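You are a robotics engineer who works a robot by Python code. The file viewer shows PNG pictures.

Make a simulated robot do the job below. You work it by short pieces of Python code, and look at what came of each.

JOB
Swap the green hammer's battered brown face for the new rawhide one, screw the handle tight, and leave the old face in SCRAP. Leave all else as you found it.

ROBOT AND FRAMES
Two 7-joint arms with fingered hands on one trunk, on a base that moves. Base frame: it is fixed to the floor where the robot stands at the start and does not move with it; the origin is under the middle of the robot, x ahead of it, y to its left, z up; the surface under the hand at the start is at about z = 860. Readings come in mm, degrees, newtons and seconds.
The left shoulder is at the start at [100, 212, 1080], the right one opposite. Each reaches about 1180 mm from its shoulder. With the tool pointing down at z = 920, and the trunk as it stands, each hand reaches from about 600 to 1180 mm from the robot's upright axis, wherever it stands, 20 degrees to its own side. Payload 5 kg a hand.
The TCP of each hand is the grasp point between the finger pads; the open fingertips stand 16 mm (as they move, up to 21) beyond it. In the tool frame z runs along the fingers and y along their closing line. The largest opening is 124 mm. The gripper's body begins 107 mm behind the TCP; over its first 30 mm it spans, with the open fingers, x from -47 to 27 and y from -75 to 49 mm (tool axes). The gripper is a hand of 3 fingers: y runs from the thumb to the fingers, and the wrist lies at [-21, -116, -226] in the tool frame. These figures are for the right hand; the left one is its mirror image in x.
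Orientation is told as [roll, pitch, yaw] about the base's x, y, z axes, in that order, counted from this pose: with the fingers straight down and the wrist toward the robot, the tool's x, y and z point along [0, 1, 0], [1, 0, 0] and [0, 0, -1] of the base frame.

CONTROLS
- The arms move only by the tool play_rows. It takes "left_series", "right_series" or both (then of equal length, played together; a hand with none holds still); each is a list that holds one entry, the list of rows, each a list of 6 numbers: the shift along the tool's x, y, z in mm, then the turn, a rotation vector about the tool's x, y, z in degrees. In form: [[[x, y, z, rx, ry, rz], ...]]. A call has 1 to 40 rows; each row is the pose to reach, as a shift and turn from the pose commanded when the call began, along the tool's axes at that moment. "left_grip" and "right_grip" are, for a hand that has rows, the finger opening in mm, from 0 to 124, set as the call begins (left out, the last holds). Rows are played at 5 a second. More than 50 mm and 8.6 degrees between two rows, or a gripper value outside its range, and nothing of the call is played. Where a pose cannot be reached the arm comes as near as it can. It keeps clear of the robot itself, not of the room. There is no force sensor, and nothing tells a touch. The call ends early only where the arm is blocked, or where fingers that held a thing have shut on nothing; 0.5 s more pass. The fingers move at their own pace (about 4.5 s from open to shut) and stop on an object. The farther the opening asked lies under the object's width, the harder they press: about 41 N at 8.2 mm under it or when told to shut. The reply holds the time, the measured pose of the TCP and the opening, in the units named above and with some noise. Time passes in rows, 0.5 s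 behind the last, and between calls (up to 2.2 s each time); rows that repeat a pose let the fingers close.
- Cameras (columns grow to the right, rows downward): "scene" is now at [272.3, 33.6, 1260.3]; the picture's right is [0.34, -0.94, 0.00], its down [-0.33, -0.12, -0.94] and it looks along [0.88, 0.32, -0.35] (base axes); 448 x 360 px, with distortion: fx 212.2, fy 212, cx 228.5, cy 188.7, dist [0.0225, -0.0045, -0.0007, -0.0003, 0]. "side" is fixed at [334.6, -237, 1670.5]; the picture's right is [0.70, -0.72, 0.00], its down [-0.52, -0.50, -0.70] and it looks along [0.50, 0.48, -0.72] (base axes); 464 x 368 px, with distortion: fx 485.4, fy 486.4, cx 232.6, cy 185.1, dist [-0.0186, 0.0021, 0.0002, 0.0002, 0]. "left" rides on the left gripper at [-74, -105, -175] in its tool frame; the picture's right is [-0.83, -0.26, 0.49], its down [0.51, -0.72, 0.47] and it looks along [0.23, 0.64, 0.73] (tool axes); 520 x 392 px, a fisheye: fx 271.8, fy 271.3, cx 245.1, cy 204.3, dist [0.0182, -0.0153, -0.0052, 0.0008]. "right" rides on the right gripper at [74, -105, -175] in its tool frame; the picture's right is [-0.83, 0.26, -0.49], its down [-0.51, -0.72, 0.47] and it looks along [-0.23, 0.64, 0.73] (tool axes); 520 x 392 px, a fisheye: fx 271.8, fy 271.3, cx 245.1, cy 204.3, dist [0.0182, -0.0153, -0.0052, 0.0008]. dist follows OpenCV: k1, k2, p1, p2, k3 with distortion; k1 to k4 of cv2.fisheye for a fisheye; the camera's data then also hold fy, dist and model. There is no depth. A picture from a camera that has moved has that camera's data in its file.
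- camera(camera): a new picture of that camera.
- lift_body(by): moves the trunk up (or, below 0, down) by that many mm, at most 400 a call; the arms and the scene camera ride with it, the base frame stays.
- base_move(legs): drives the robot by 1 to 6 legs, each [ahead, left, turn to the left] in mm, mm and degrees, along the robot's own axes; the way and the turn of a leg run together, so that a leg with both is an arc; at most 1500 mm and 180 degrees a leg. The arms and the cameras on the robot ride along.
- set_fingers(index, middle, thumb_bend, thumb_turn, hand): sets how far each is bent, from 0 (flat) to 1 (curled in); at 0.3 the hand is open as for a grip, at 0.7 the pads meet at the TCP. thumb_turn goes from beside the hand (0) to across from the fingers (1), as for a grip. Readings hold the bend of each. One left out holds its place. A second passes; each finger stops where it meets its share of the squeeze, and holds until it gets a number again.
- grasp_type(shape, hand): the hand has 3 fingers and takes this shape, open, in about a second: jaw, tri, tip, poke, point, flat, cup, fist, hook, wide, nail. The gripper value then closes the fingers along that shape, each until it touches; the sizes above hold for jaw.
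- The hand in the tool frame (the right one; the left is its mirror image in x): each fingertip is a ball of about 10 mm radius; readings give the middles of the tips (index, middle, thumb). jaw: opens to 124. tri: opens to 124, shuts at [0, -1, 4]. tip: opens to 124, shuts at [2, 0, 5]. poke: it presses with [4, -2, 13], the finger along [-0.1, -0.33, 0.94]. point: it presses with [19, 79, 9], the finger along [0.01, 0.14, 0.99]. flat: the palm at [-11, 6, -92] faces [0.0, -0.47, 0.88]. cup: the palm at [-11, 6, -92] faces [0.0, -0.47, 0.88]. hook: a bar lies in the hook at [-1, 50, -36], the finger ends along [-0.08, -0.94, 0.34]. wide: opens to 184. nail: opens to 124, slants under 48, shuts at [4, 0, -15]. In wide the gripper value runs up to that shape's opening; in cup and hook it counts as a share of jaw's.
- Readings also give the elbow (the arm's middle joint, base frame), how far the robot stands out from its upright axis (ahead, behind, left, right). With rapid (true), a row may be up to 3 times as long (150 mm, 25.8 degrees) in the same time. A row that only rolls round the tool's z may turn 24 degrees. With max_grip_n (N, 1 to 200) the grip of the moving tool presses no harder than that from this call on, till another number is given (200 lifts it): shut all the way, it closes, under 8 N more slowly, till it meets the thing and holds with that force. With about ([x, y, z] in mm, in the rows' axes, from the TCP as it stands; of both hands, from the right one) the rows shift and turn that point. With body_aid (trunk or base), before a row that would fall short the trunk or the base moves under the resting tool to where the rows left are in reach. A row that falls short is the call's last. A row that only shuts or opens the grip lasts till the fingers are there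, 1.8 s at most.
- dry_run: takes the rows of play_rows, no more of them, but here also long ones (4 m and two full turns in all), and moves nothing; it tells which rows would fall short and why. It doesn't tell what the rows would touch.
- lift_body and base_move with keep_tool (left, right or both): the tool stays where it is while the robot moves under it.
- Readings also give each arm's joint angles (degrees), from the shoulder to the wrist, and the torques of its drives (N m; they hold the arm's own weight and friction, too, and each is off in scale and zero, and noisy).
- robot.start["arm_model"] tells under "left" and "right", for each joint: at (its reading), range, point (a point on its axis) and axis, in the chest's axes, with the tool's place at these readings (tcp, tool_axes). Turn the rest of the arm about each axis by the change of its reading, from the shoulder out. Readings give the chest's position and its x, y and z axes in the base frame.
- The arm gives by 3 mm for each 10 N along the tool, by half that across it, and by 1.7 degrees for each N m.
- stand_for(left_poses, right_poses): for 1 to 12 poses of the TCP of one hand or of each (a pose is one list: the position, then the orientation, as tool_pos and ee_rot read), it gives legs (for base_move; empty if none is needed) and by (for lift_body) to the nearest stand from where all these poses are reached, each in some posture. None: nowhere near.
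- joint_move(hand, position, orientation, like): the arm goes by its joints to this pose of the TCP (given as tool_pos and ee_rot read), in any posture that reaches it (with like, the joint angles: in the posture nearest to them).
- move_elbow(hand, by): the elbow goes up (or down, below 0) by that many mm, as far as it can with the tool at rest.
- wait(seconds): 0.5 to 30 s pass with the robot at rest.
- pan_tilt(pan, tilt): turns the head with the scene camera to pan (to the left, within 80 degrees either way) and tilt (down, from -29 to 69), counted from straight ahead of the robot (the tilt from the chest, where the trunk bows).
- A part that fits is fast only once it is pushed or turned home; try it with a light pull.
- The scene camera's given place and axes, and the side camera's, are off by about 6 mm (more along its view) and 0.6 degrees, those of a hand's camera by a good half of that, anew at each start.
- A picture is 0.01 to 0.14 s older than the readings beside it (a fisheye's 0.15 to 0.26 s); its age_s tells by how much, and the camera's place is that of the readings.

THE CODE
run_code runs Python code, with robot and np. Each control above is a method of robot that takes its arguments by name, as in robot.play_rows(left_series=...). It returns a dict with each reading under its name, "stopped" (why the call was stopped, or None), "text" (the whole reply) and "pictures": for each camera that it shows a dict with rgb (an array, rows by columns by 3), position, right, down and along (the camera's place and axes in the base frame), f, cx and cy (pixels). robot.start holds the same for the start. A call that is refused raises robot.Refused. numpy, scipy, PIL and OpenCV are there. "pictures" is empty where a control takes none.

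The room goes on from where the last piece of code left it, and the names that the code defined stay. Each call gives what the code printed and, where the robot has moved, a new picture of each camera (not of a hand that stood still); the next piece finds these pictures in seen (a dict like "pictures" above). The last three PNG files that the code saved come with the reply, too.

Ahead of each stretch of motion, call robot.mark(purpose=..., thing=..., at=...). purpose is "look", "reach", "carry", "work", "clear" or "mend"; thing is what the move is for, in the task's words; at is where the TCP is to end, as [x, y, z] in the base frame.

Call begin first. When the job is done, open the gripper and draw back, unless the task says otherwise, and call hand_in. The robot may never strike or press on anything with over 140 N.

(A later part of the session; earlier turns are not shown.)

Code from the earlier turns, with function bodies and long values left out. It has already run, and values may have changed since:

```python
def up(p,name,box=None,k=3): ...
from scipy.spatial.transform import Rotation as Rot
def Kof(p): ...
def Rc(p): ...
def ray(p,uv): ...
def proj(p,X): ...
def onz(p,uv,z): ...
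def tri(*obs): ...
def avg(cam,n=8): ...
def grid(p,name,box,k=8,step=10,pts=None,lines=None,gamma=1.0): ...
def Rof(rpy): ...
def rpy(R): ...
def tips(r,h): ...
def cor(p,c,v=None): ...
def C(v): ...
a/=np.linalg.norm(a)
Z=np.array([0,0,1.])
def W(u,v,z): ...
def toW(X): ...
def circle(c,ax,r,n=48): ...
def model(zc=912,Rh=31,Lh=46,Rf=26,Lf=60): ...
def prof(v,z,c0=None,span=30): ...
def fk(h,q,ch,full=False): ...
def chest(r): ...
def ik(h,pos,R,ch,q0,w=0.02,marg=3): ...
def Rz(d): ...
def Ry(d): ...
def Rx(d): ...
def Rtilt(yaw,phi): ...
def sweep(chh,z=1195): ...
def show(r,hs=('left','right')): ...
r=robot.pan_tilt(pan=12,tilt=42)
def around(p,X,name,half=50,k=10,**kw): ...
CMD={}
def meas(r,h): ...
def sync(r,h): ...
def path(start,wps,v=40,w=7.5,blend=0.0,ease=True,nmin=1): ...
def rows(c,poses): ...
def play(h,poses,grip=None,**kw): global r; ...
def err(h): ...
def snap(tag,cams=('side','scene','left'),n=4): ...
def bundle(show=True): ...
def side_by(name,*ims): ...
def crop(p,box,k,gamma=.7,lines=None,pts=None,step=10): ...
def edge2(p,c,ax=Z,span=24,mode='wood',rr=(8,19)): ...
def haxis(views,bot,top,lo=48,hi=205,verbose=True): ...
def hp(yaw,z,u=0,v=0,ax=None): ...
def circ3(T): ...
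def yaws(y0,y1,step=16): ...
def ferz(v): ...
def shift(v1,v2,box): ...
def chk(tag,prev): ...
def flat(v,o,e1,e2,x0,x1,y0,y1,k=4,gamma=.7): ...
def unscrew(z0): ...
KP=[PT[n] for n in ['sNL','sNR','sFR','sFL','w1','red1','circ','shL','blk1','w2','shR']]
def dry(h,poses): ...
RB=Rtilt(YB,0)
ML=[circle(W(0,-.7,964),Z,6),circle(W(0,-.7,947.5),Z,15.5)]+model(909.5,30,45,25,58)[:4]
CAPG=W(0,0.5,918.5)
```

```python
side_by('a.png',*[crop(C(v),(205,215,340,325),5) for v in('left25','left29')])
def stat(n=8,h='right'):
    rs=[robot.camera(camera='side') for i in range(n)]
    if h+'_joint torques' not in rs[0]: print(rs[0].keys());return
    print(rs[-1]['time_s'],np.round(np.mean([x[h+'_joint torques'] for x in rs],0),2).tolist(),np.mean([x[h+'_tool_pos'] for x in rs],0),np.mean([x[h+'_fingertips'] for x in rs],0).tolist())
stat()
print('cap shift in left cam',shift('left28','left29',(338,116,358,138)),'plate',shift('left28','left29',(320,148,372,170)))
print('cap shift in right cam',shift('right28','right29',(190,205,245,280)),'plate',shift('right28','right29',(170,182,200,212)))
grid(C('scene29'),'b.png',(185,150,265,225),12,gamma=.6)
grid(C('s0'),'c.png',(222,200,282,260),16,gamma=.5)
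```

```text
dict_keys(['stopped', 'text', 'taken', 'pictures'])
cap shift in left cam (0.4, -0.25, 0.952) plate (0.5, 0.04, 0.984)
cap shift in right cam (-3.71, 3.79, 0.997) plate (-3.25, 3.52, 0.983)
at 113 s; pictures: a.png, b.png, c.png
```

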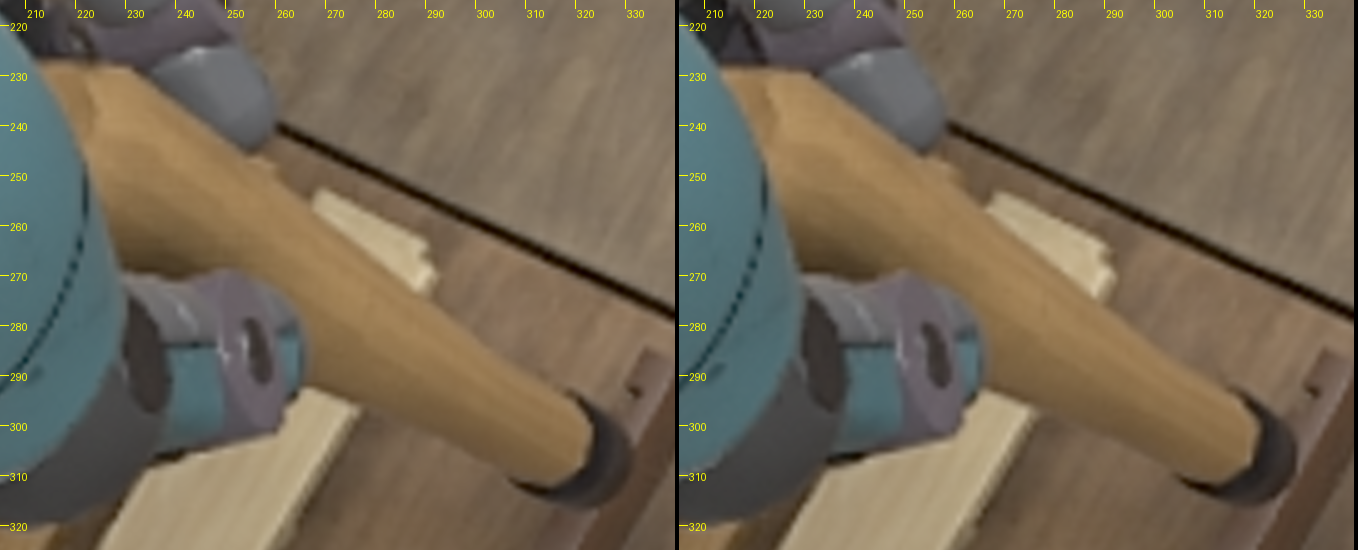

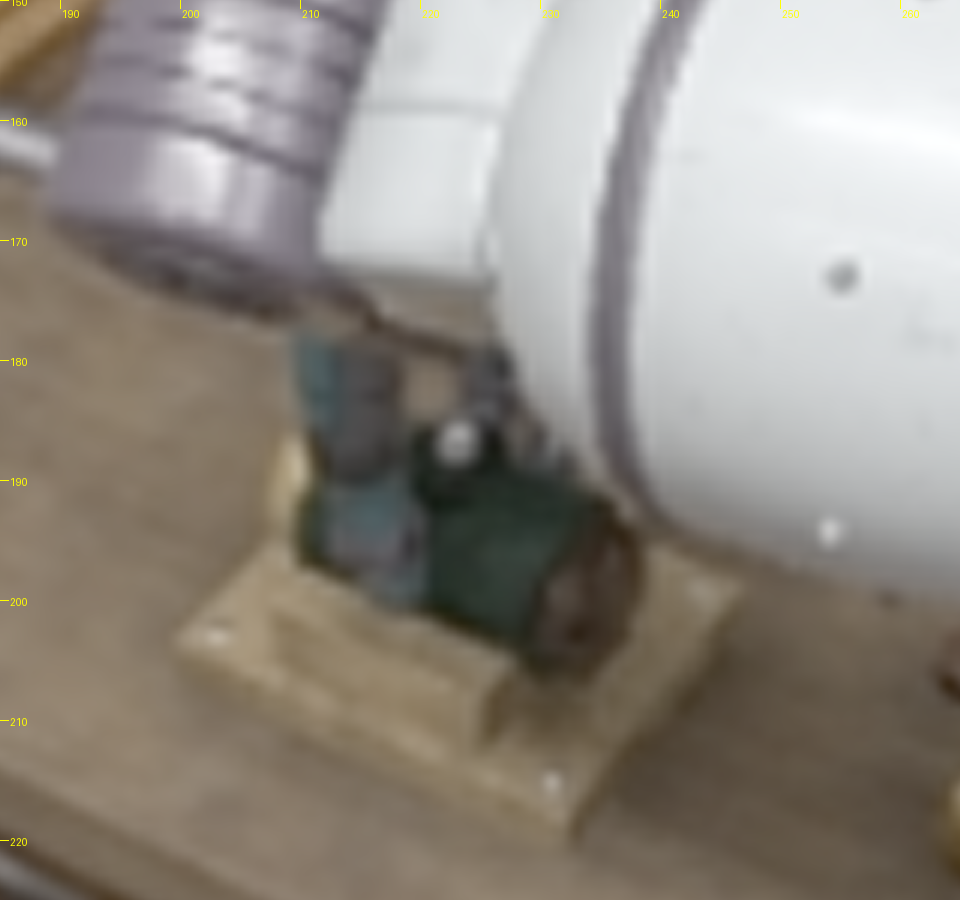

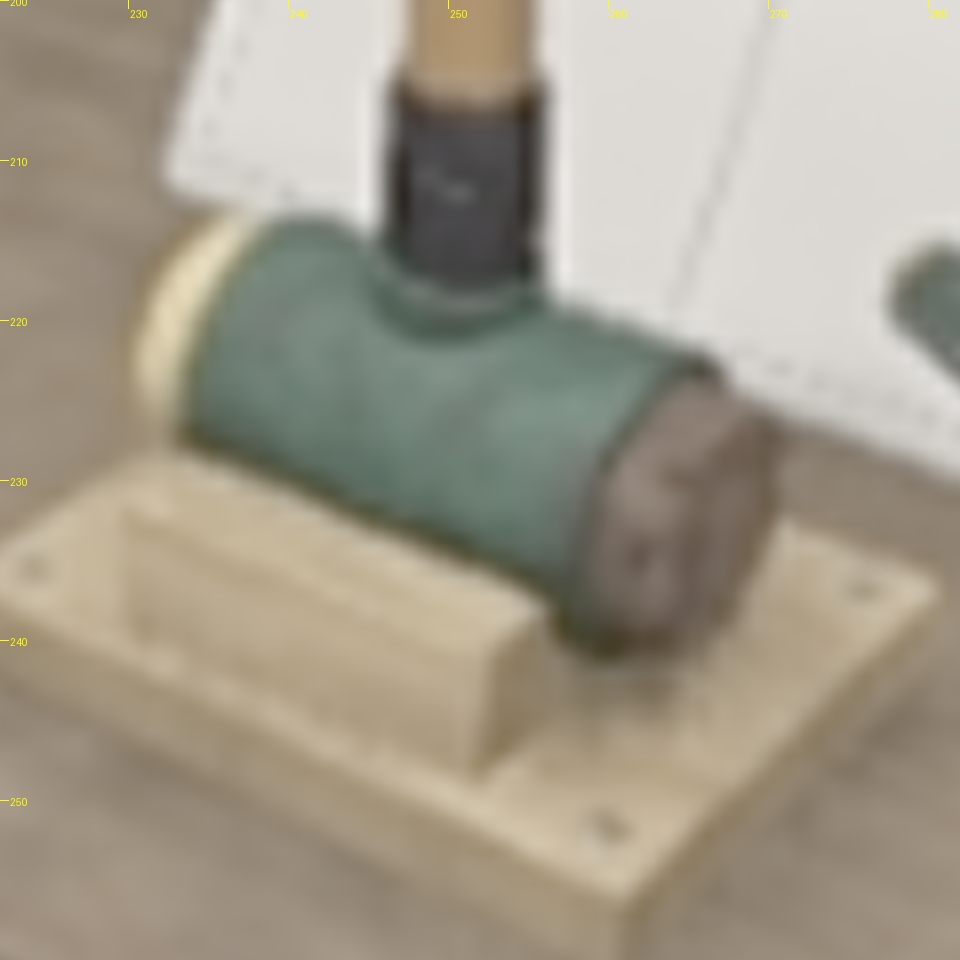

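```python
RC=RB@Rx(-4)
BX=np.array([-2.8,0.3,4.0])   # collar's axis at the level of the tips, tool frame
def cp(u,v,z,R=None): R=RC if R is None else R;return (W(u,v,z)-R@BX,R)
CMD['right']=(CMD['right'][0]+[0.8,0.8,0.3],Rot.from_rotvec(np.radians([0.1,-.15,.3])).as_matrix()@CMD['right'][1])
robot.mark(purpose='mend',thing="grip on the upper half's collar",at=cp(0,-.7,943)[0].tolist())
c0=CMD['right']
play('right',[c0]+path(c0,[cp(0,-.7,943)],v=5),grip=53);show(r,['right']);err('right');print(toW(tips(r,'right')))
snap('30',('left','right'),4)
ML=[circle(W(0,-.7,962.5),Z,6.5),circle(W(0,-.7,947.5),Z,15.5),circle(W(0,43.5,909.5),a,30)]
around(C('right30'),W(0,0,930),'a.png',85,6,pts=KP+list(tips(r,'right')),lines=ML,gamma=.6)
grid(C('left30'),'b.png',(310,85,400,175),10,gamma=.7)
```

```text
t 114.7 stopped: None base [78.1, 0.8, -0.1] chest [101.2, -0.3, 1338.6]
right [832.5, 175.1, 946.7] [-0.3, -3.7, -17.9] w 54.7 W [  1.9   0.6 946.7] 
   q [92.1, 6.3, -92.2, 84.7, -144.4, 91.1, -81.4] 
   tq [46.58, -4.09, 15.74, 2.18, -1.29, -0.11, -0.08] 
   tips [[9.1, 35.9, 4.7], [-15.0, 35.8, 5.3], [-0.4, -37.9, 3.3]] elbow [585.1, -229.5, 1211.9]
right err [ 1.9 -2.2 -0.3] [-0.19, 0.38, -0.18]
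[[ 38.    9.6 944.3]
 [ 37.9 -14.5 943.8]
 [-35.7   0.3 941. ]]
at 115 s; pictures: scene, right, side, a.png, b.png
```

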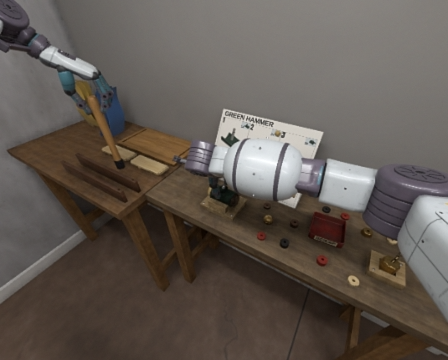

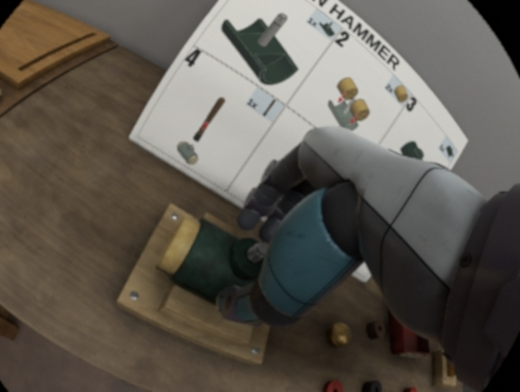

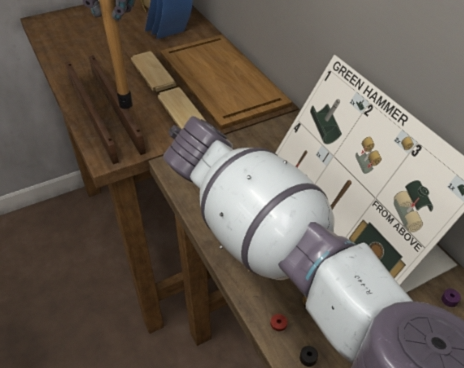

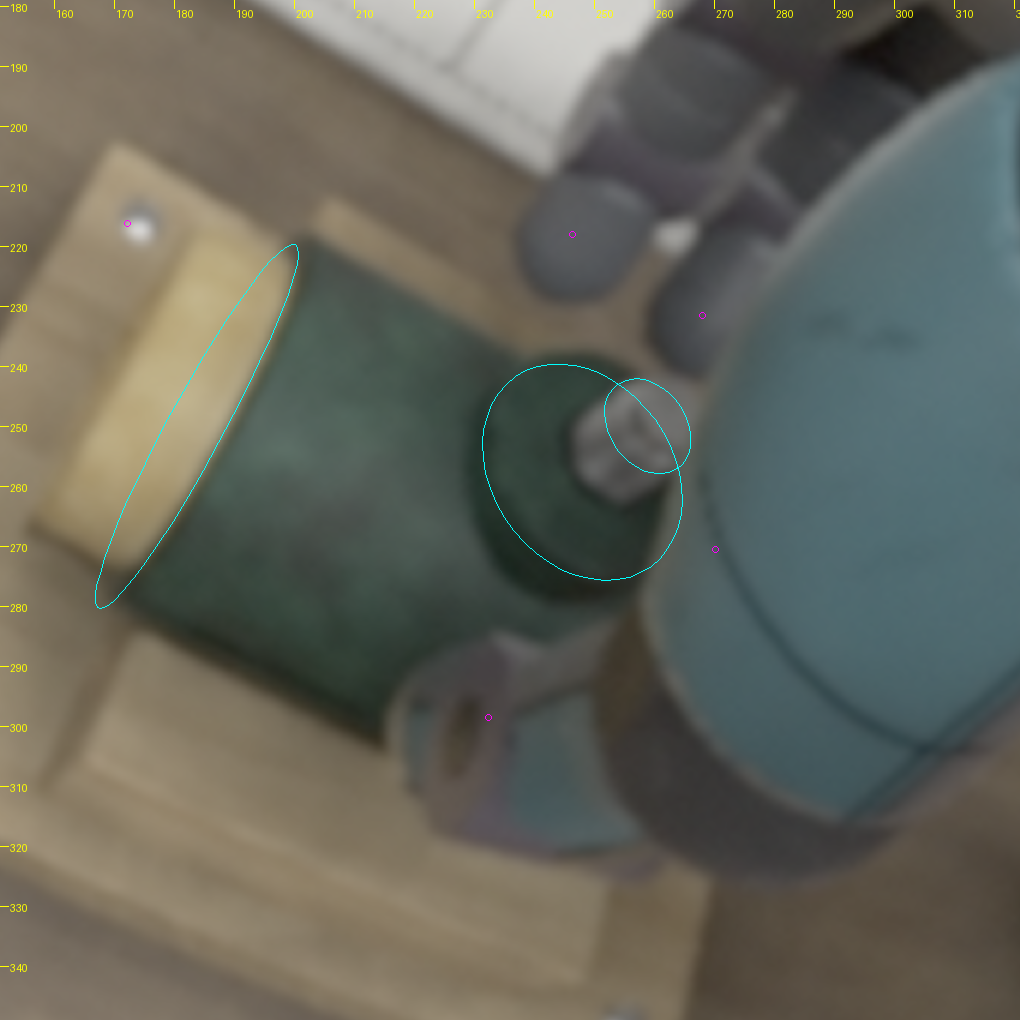

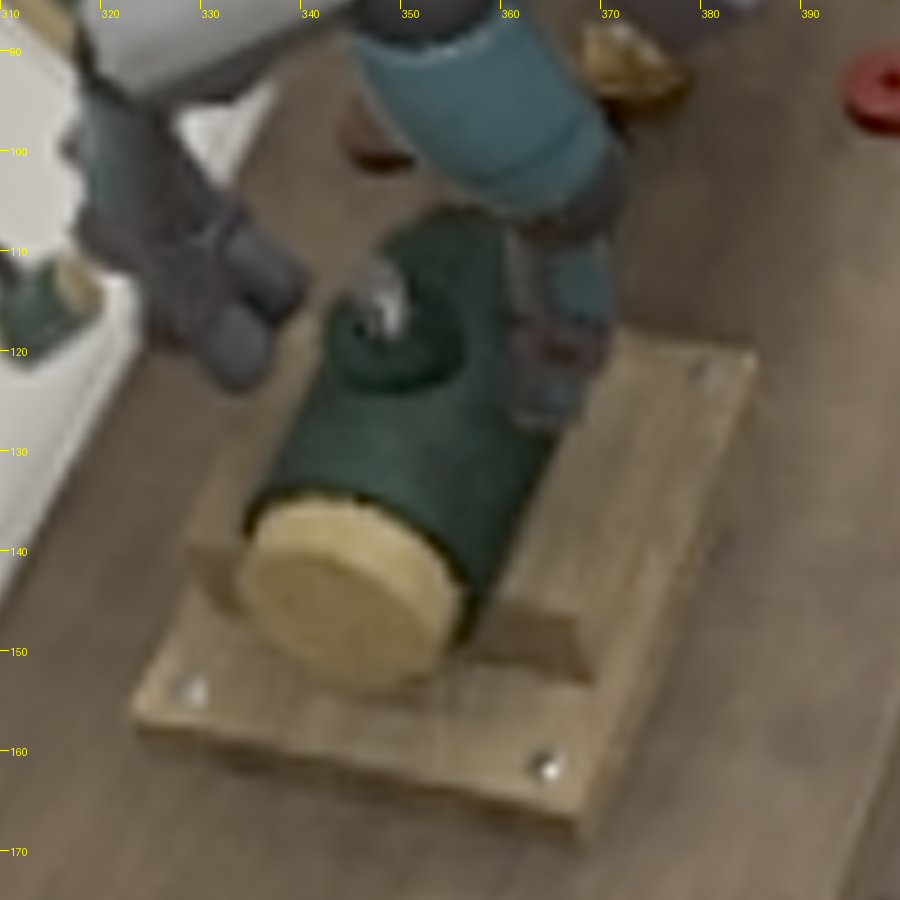

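```python
play('right',[CMD['right']],grip=17);show(r,['right']);err('right');print(toW(tips(r,'right')),circ3(r['right_fingertips']))
rCG=r;snap('31',('left','right'),5)
side_by('a.png',*[crop(C(v),(150,180,290,340),5,gamma=.6) for v in('right30','right31')])
side_by('b.png',*[crop(C(v),(315,90,390,170),9) for v in('left30','left31')])
```

```text
t 116.0 stopped: None base [78.1, 0.8, -0.1] chest [100.8, -0.3, 1338.6]
right [832.3, 175.9, 947.1] [-0.3, -3.8, -17.9] w 25.9 W [  1.4   1.3 947.1] 
   q [92.1, 6.3, -92.2, 84.7, -144.4, 91.1, -81.4] 
   tq [44.88, -3.77, 14.34, 2.16, -0.91, -0.06, -0.12] 
   tips [[8.8, 20.6, 5.0], [-16.4, 23.0, 5.1], [0.0, -26.8, 3.9]] elbow [585.1, -229.5, 1211.9]
right err [ 1.7 -1.4  0.1] [-0.22, 0.28, -0.18]
[[ 22.4  10.  943.4]
 [ 24.7 -15.2 943.6]
 [-25.    1.4 941.4]] (array([-6. , -1.2]), 26.3)
at 116 s; pictures: scene, right, side, a.png, b.png
```

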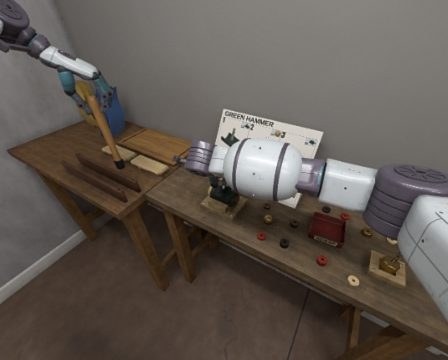

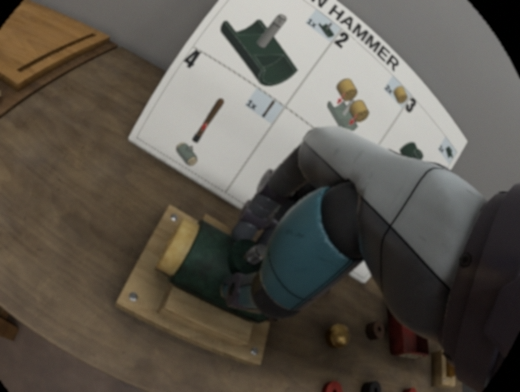

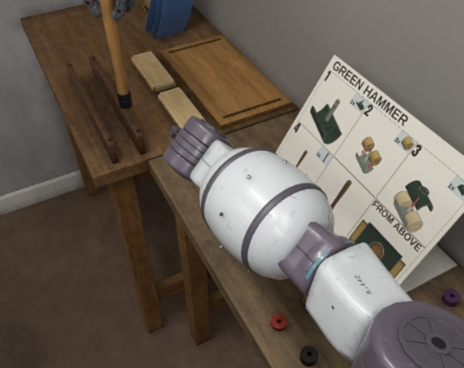

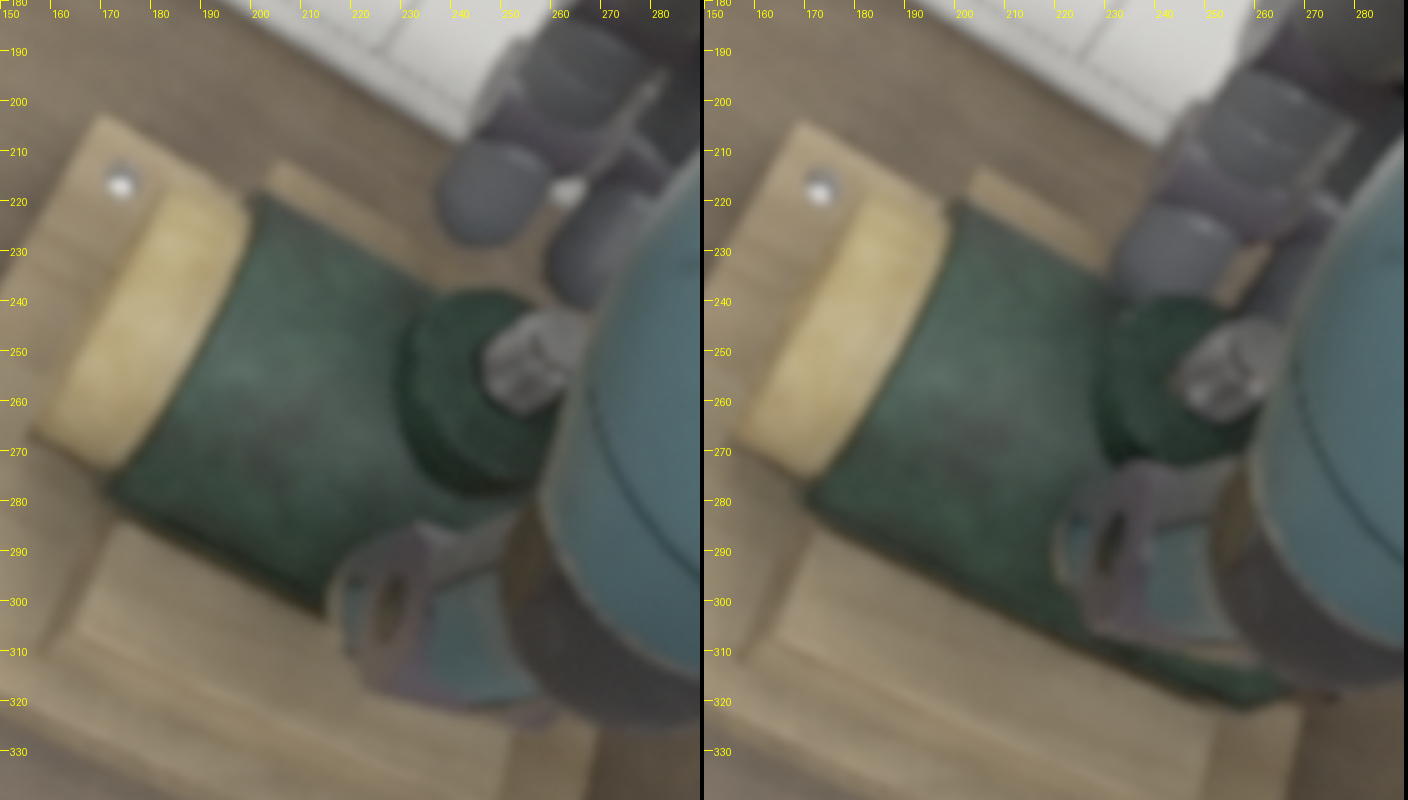

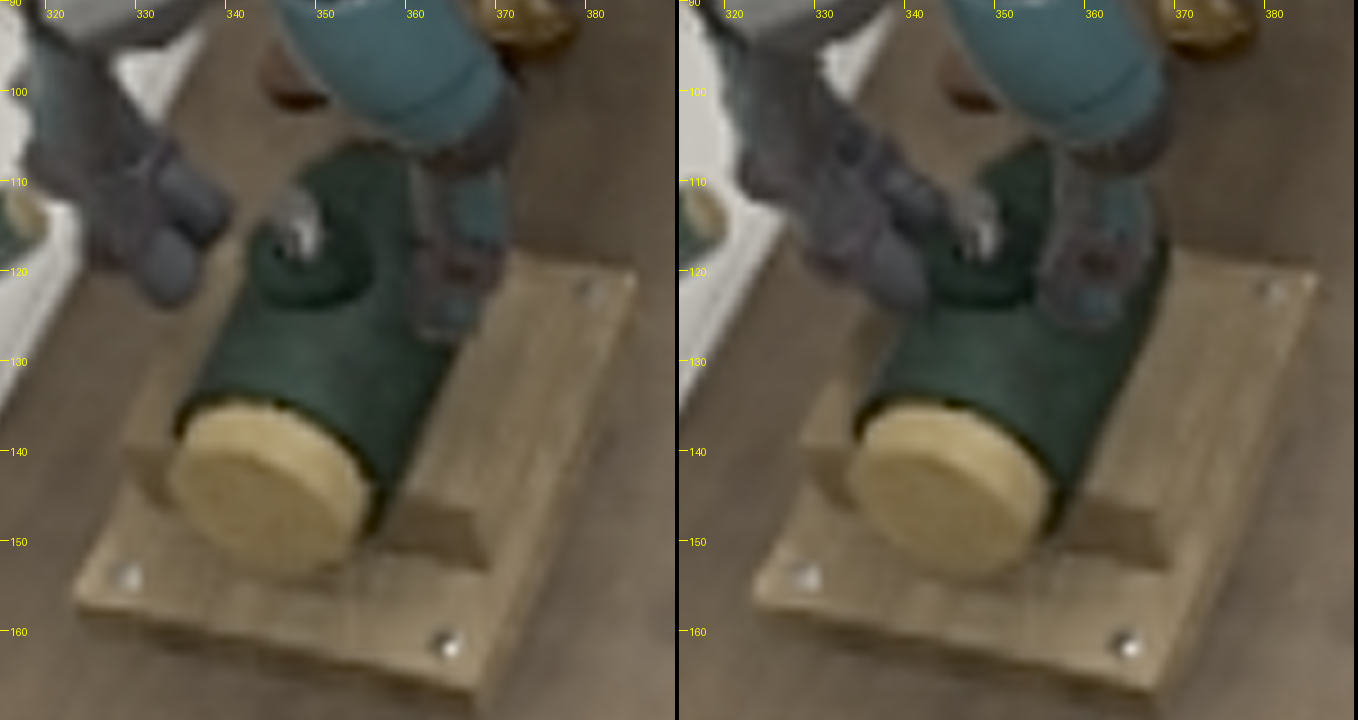

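```python
robot.mark(purpose='carry',thing="upper half of the hammer's head",at=cp(-15,145,895)[0].tolist())
play('right',[cp(0,-.7,943+d) for d in(0.3,1.5,4,7,10)]);show(r,['right']);err('right');print(toW(tips(r,'right')),circ3(r['right_fingertips']))
snap('32',('left','right','scene'),4)
side_by('a.png',*[crop(C(v),(150,180,290,340),5,gamma=.6) for v in('right31','right32')])
side_by('b.png',*[crop(C(v),(315,90,390,170),9) for v in('left31','left32')])
```

```text
t 117.5 stopped: None base [78.1, 0.8, -0.1] chest [103.8, 1.0, 1339.2]
right [830.2, 175.7, 954.1] [-0.3, -3.7, -17.9] w 22.2 W [ -0.5   0.5 954.1] 
   q [92.6, 6.3, -92.0, 85.1, -143.9, 91.5, -81.5] 
   tq [51.21, -1.89, 18.08, 2.0, -2.18, 0.62, -0.1] 
   tips [[8.3, 18.6, 4.7], [-16.1, 18.9, 4.9], [1.2, -24.7, 4.1]] elbow [586.4, -229.0, 1215.6]
right err [-0.4 -1.6 -2.9] [-0.19, 0.38, -0.18]
[[ 18.4   8.7 950.6]
 [ 18.6 -15.7 950.5]
 [-24.9   1.7 948.4]] (array([-4.2, -1.6]), 23.7)
at 118 s; pictures: scene, right, side, a.png, b.png
```

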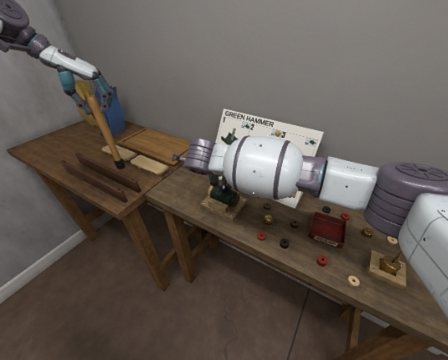

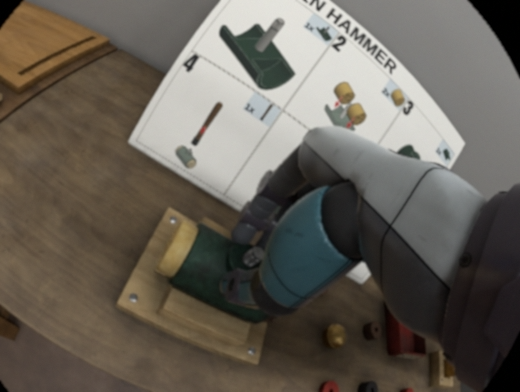

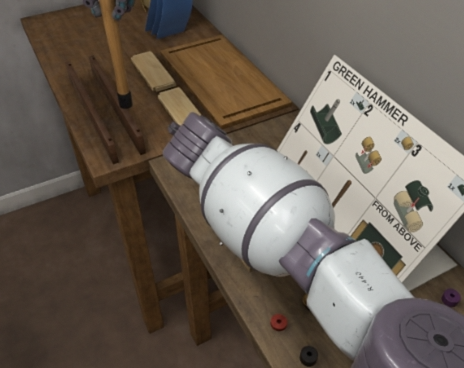

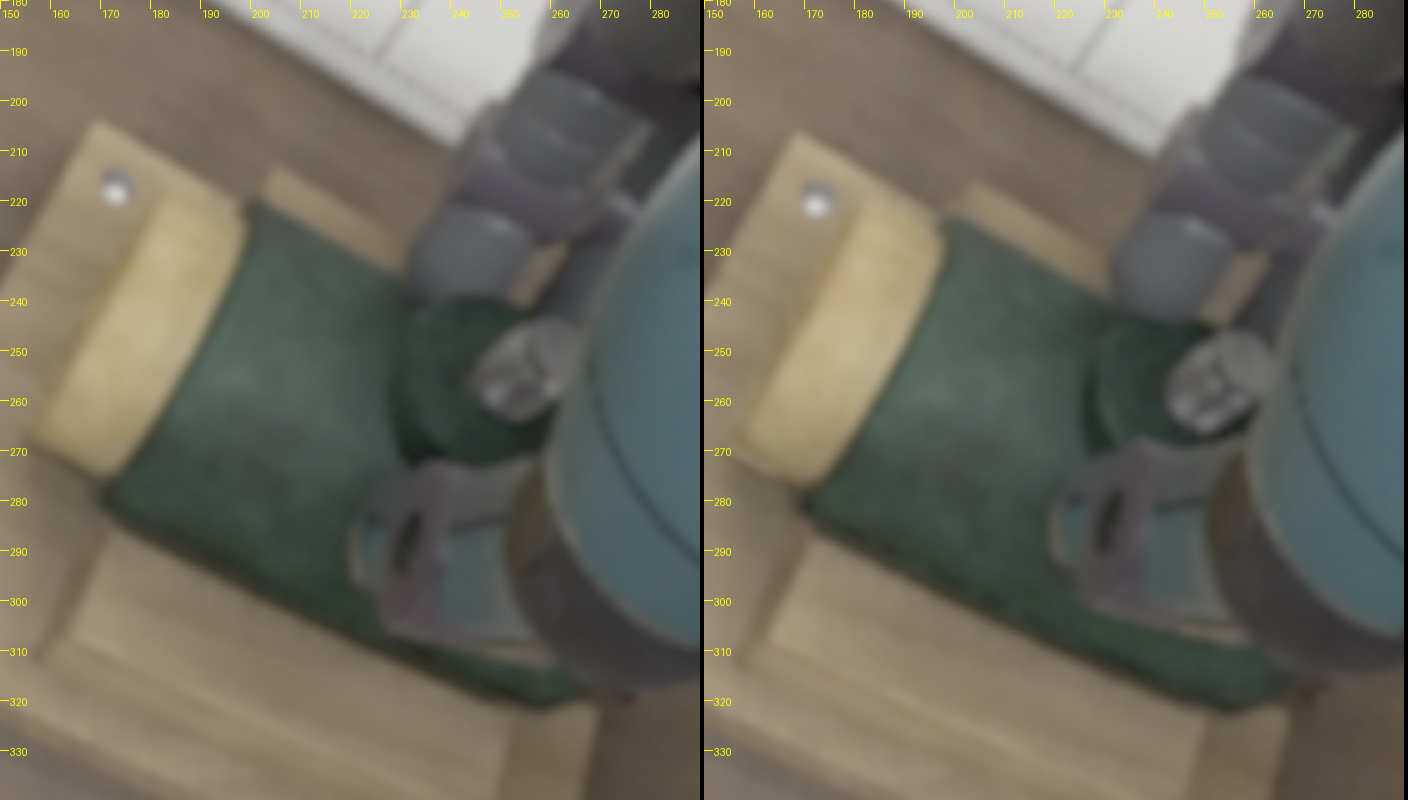

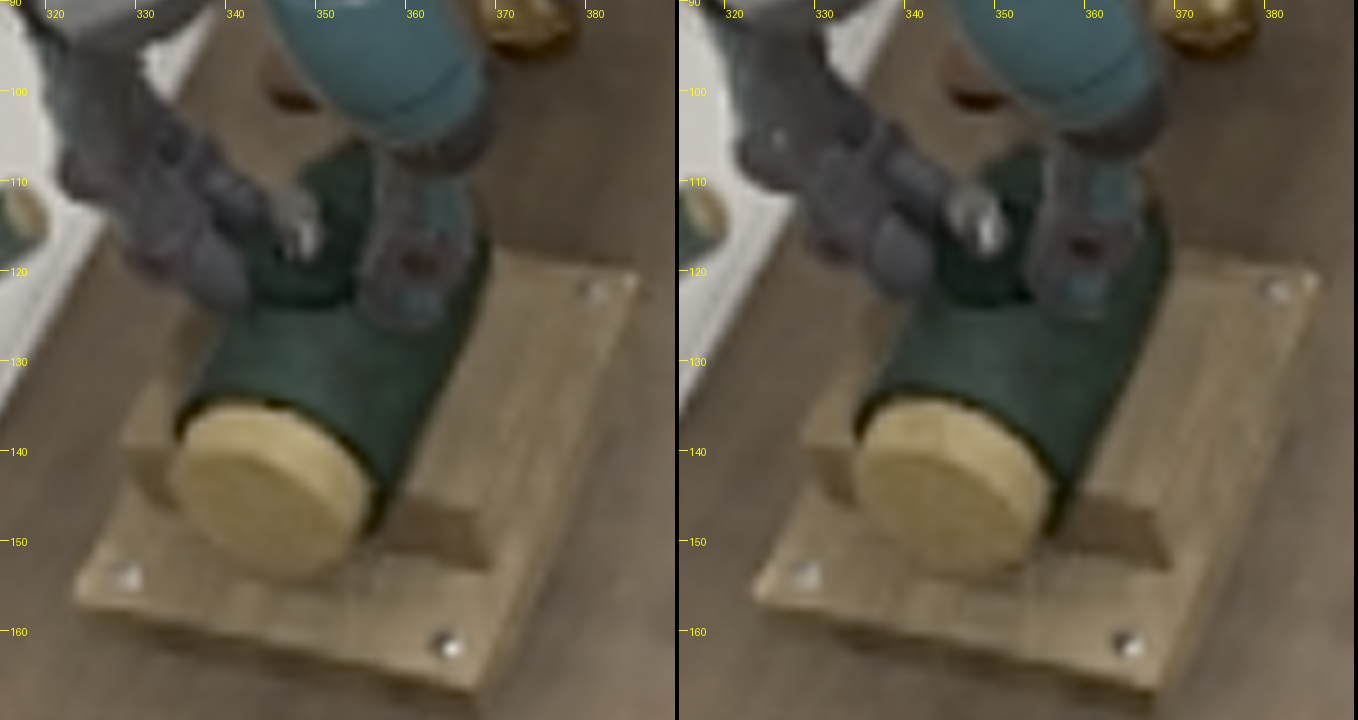

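```python
snap('32',('left','right','scene'),10)
for nm,bx in dict(plate=(320,150,372,170),plate2=(372,116,390,130),face=(336,144,356,157),capedge=(333,130,358,141),stud=(344,109,352,120),boss=(342,119,354,127)).items():
    out=[]
    for v in('left28','left29','left31','left32'):
        try: out.append(shift('left30',v,bx))
        except Exception: out.append(None)
    print(nm,out)
side_by('a.png',*[crop(C(v),(325,103,372,160),14,gamma=.5) for v in('left31','left32')])
side_by('b.png',*[crop(C(v),(200,170,250,220),13,gamma=.5) for v in('scene29','scene32')])
side_by('c.png',*[crop(C(v),(215,225,280,295),10,gamma=.5) for v in('right31','right32')])
```

```text
plate [(-0.31, 0.22, 0.969), (0.2, 0.31, 0.972), (0.01, 0.02, 0.993), (0.28, -0.13, 0.983)]
plate2 [(0.07, 0.32, 0.912), (0.42, 0.23, 0.938), (0.06, 0.04, 0.983), (0.28, -0.0, 0.961)]
face [(-0.43, 0.04, 0.94), (0.24, 0.1, 0.948), (-0.02, 0.05, 0.984), (0.14, -0.29, 0.972)]
capedge [(-0.37, 0.33, 0.985), (0.16, 0.19, 0.985), (0.1, 0.09, 0.994), (0.35, -0.32, 0.986)]
stud [(0.07, 0.41, 0.848), (0.1, 0.13, 0.903), (0.08, -0.16, 0.923), (0.41, -0.36, 0.912)]
boss [(-0.89, -0.05, 0.852), (0.22, -0.0, 0.839), (-0.29, -0.02, 0.933), (-0.25, -0.4, 0.833)]
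at 118 s; pictures: a.png, b.png, c.png
```

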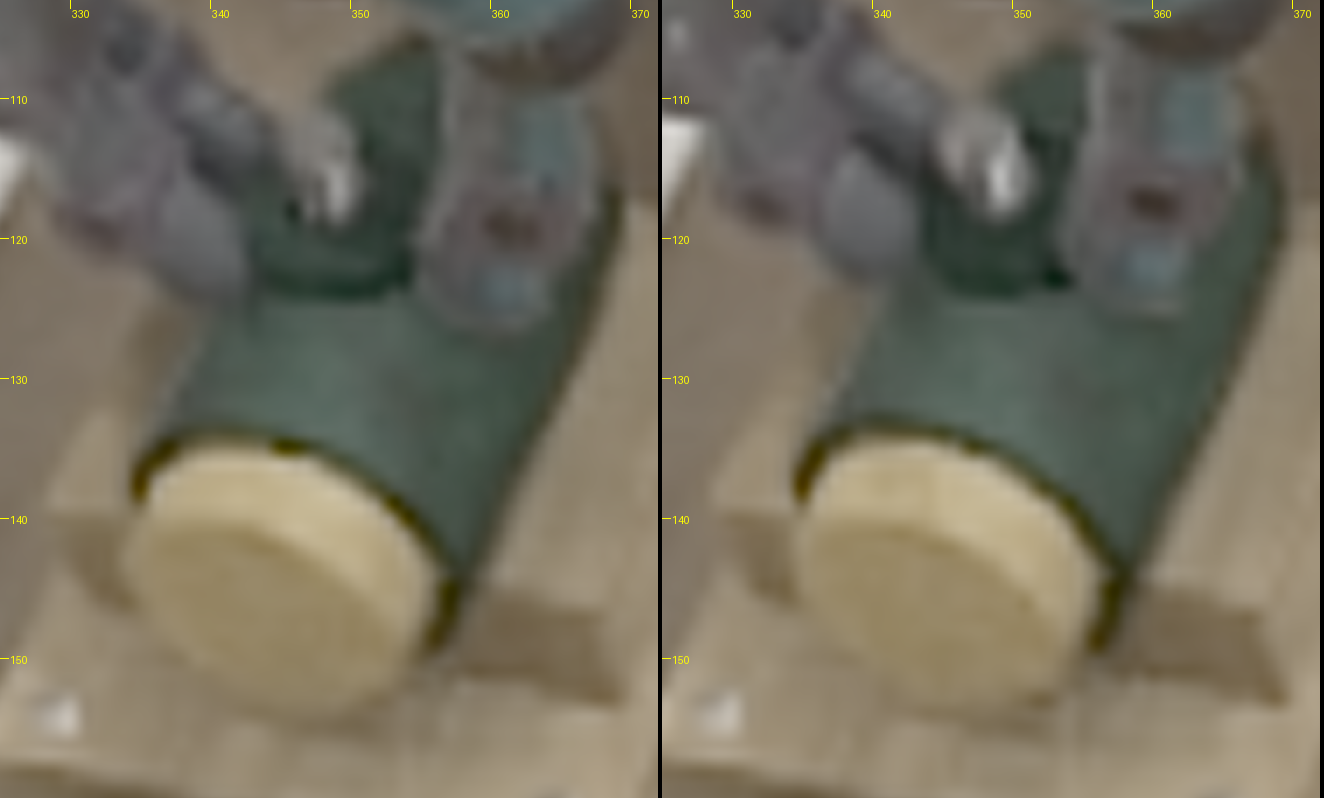

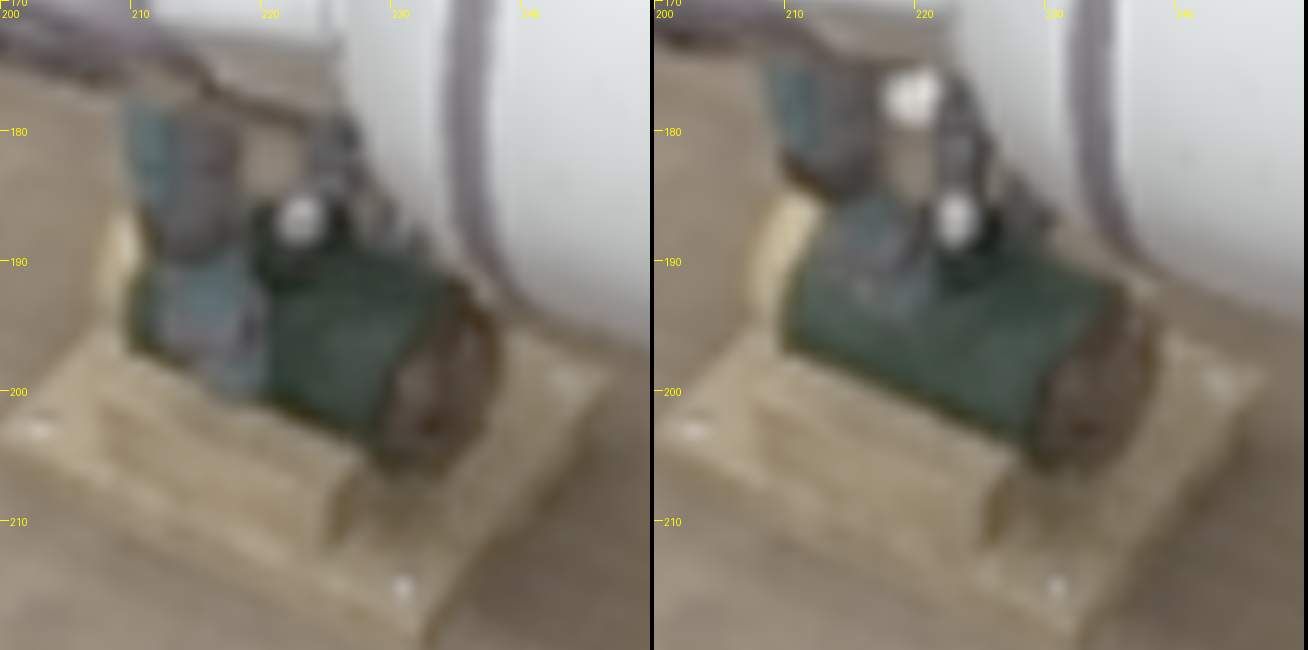

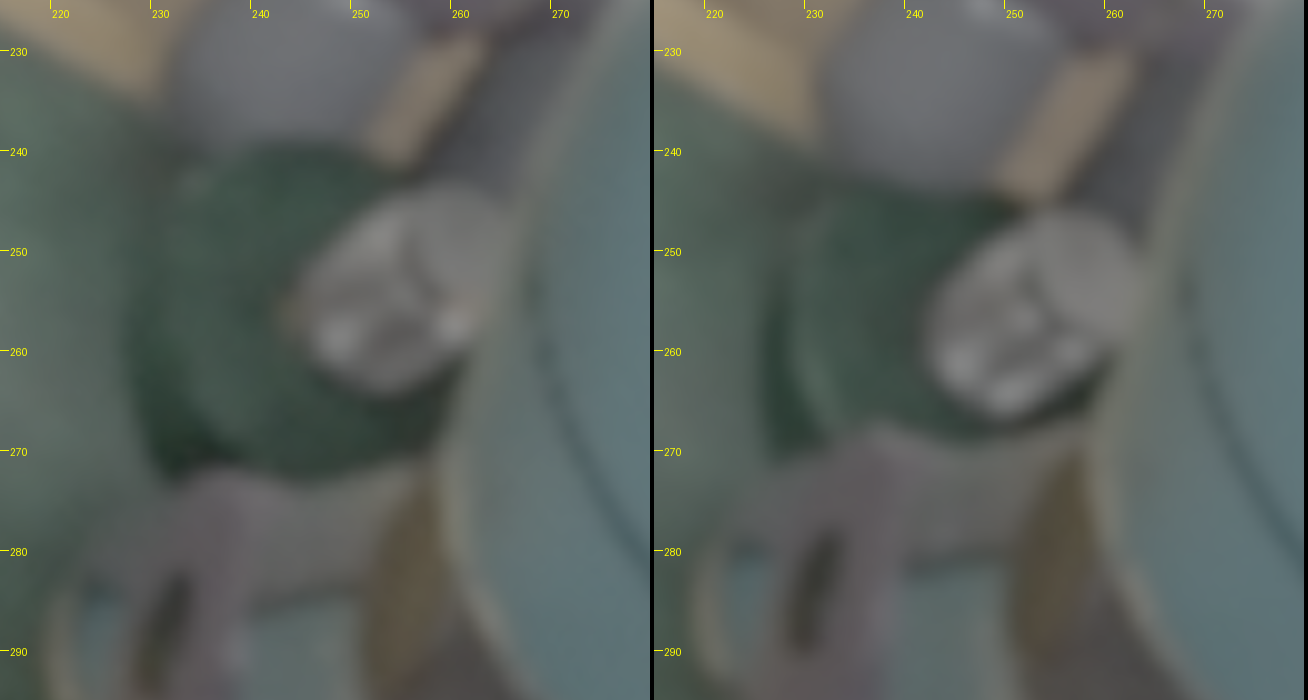

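```python
def stretch(v,box,k,lo=2,hi=92,**kw):
    p=dict(C(v));x0,y0,x1,y1=box;g=p['rgbf'][y0:y1,x0:x1];l,h=np.percentile(g,[lo,hi]);p['rgbf']=np.clip((p['rgbf']-l)/(h-l),0,1)*255
    return crop(p,box,k,gamma=.8,step=5,**kw)
side_by('a.png',stretch('right26',(192,250,244,302),13),stretch('right30',(222,232,274,284),13))
side_by('b.png',stretch('side25',(244,192,272,220),24),stretch('left25',(336,103,364,131),24))
side_by('c.png',stretch('s1',(34,188,64,218),22),stretch('l0',(432,88,462,118),22))
```

```text
at 118 s; pictures: a.png, b.png, c.png
```

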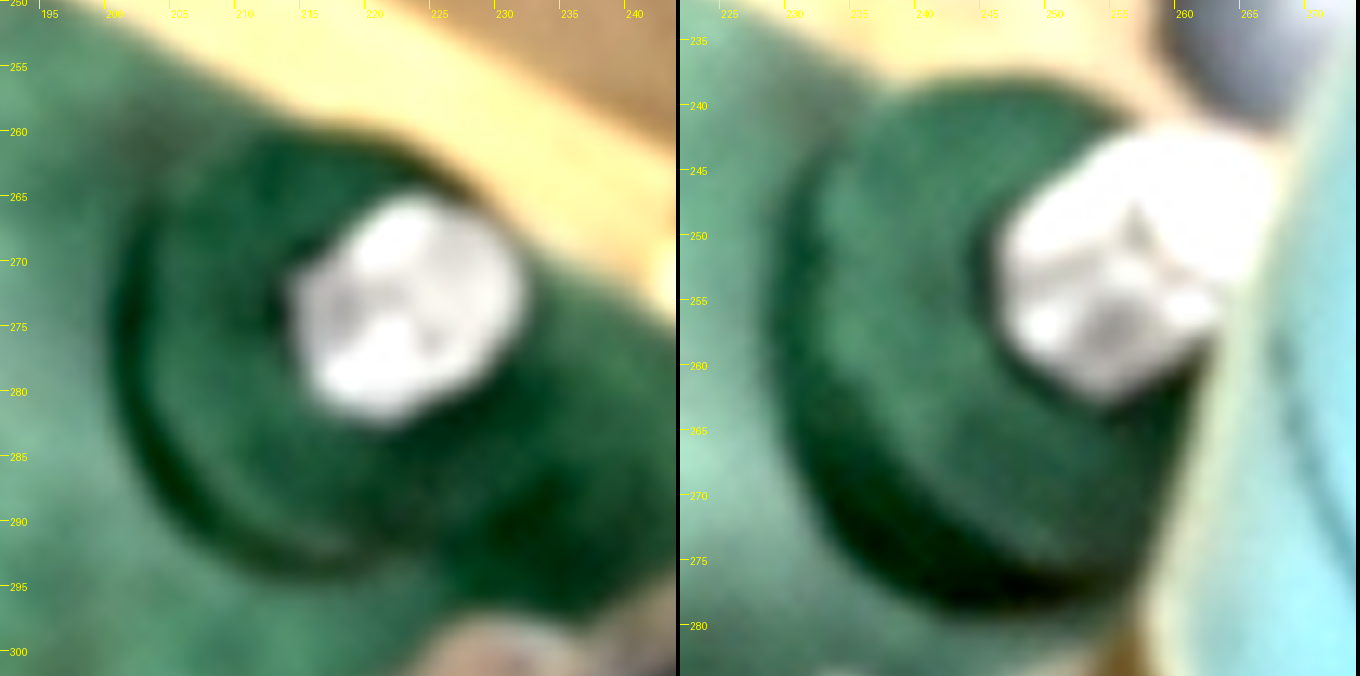

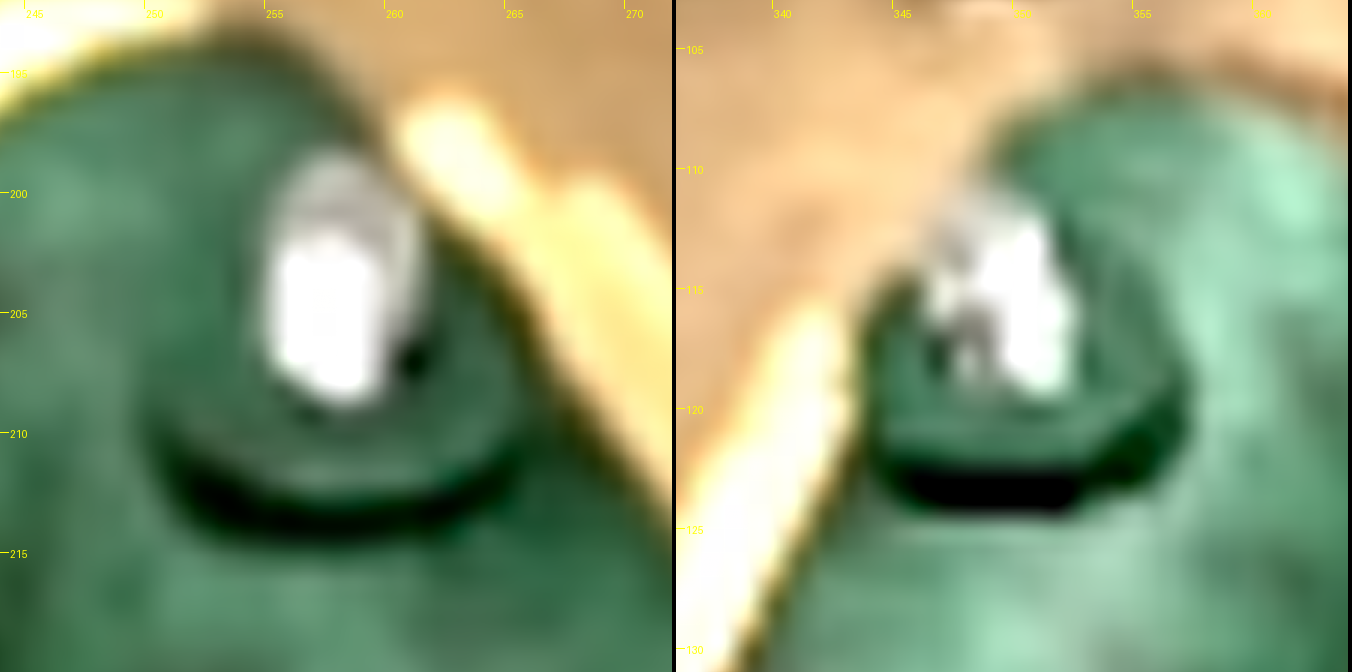

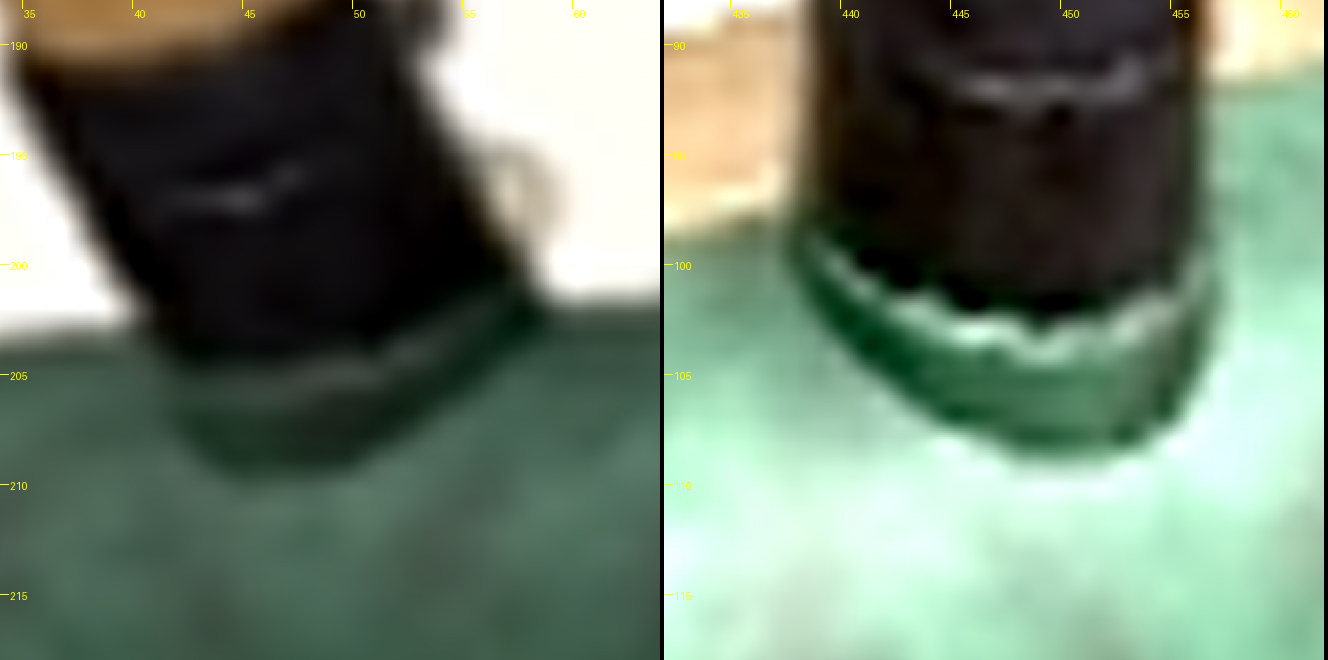

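```python
robot.mark(purpose='mend',thing="grip on the upper half's collar",at=cp(0,-.7,945)[0].tolist())
BX=np.array([-2.3,-0.3,4.0])
play('right',[cp(-.7,-.7,z) for z in(950,947,945,945)],grip=35);show(r,['right']);err('right');print(toW(tips(r,'right')))
t0=r['time_s'];snap('33',('right',),4)
play('right',[CMD['right']],grip=14);show(r,['right']);err('right');print(r['time_s']-t0,toW(tips(r,'right')),circ3(r['right_fingertips']),r['right_bend'])
snap('34',('left','right'),5)
side_by('a.png',*[crop(C(v),(160,200,290,320),5,gamma=.6) for v in('right31','right34')])
print(shift('right30','right33',(160,198,195,228)),shift('right30','right31',(160,198,195,228)),shift('right30','right34',(160,198,195,228)))
```

```text
t 118.9 stopped: None base [78.1, 0.8, -0.1] chest [102.6, 0.5, 1340.5]
right [830.6, 175.0, 949.0] [-0.3, -3.7, -17.9] w 35.0 W [  0.1  -0.1 949. ] 
   q [92.3, 6.4, -92.3, 84.9, -144.2, 91.2, -81.3] 
   tq [46.01, -3.62, 15.67, 2.5, -1.39, -0.1, 0.03] 
   tips [[7.6, 28.1, 4.9], [-16.1, 26.3, 5.1], [0.2, -29.8, 3.9]] elbow [586.1, -229.1, 1213.0]
right err [ 0.2 -1.8 -0. ] [-0.19, 0.38, -0.18]
[[ 28.5   7.4 945.9]
 [ 26.6 -16.3 945.7]
 [-29.4   0.2 943.2]]
t 120.2 stopped: None base [78.1, 0.8, -0.1] chest [102.7, 0.8, 1340.5]
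right [829.8, 175.8, 948.5] [-0.4, -4.0, -17.8] w 23.5 W [ -0.9   0.4 948.5] 
   q [92.3, 6.3, -92.4, 85.0, -144.3, 91.3, -81.3] 
   tq [45.47, -1.39, 14.46, 1.75, -1.23, 0.3, 0.04] 
   tips [[8.8, 18.4, 6.1], [-16.4, 20.7, 5.2], [1.2, -26.1, 4.0]] elbow [585.9, -229.4, 1212.7]
right err [-0.6 -1.  -0.5] [-0.38, 0.12, -0.09]
1.2999999999999972 [[ 17.9   9.2 943.6]
 [ 20.1 -16.  944.9]
 [-26.7   1.6 942.7]] (array([-5.8, -2. ]), 25.1) [0.64, 0.63, 0.61, 1.0]
(-1.88, 1.12, 0.992) (-0.94, 1.27, 0.995) (-1.2, 1.36, 0.996)
at 120 s; pictures: scene, right, side, a.png
```

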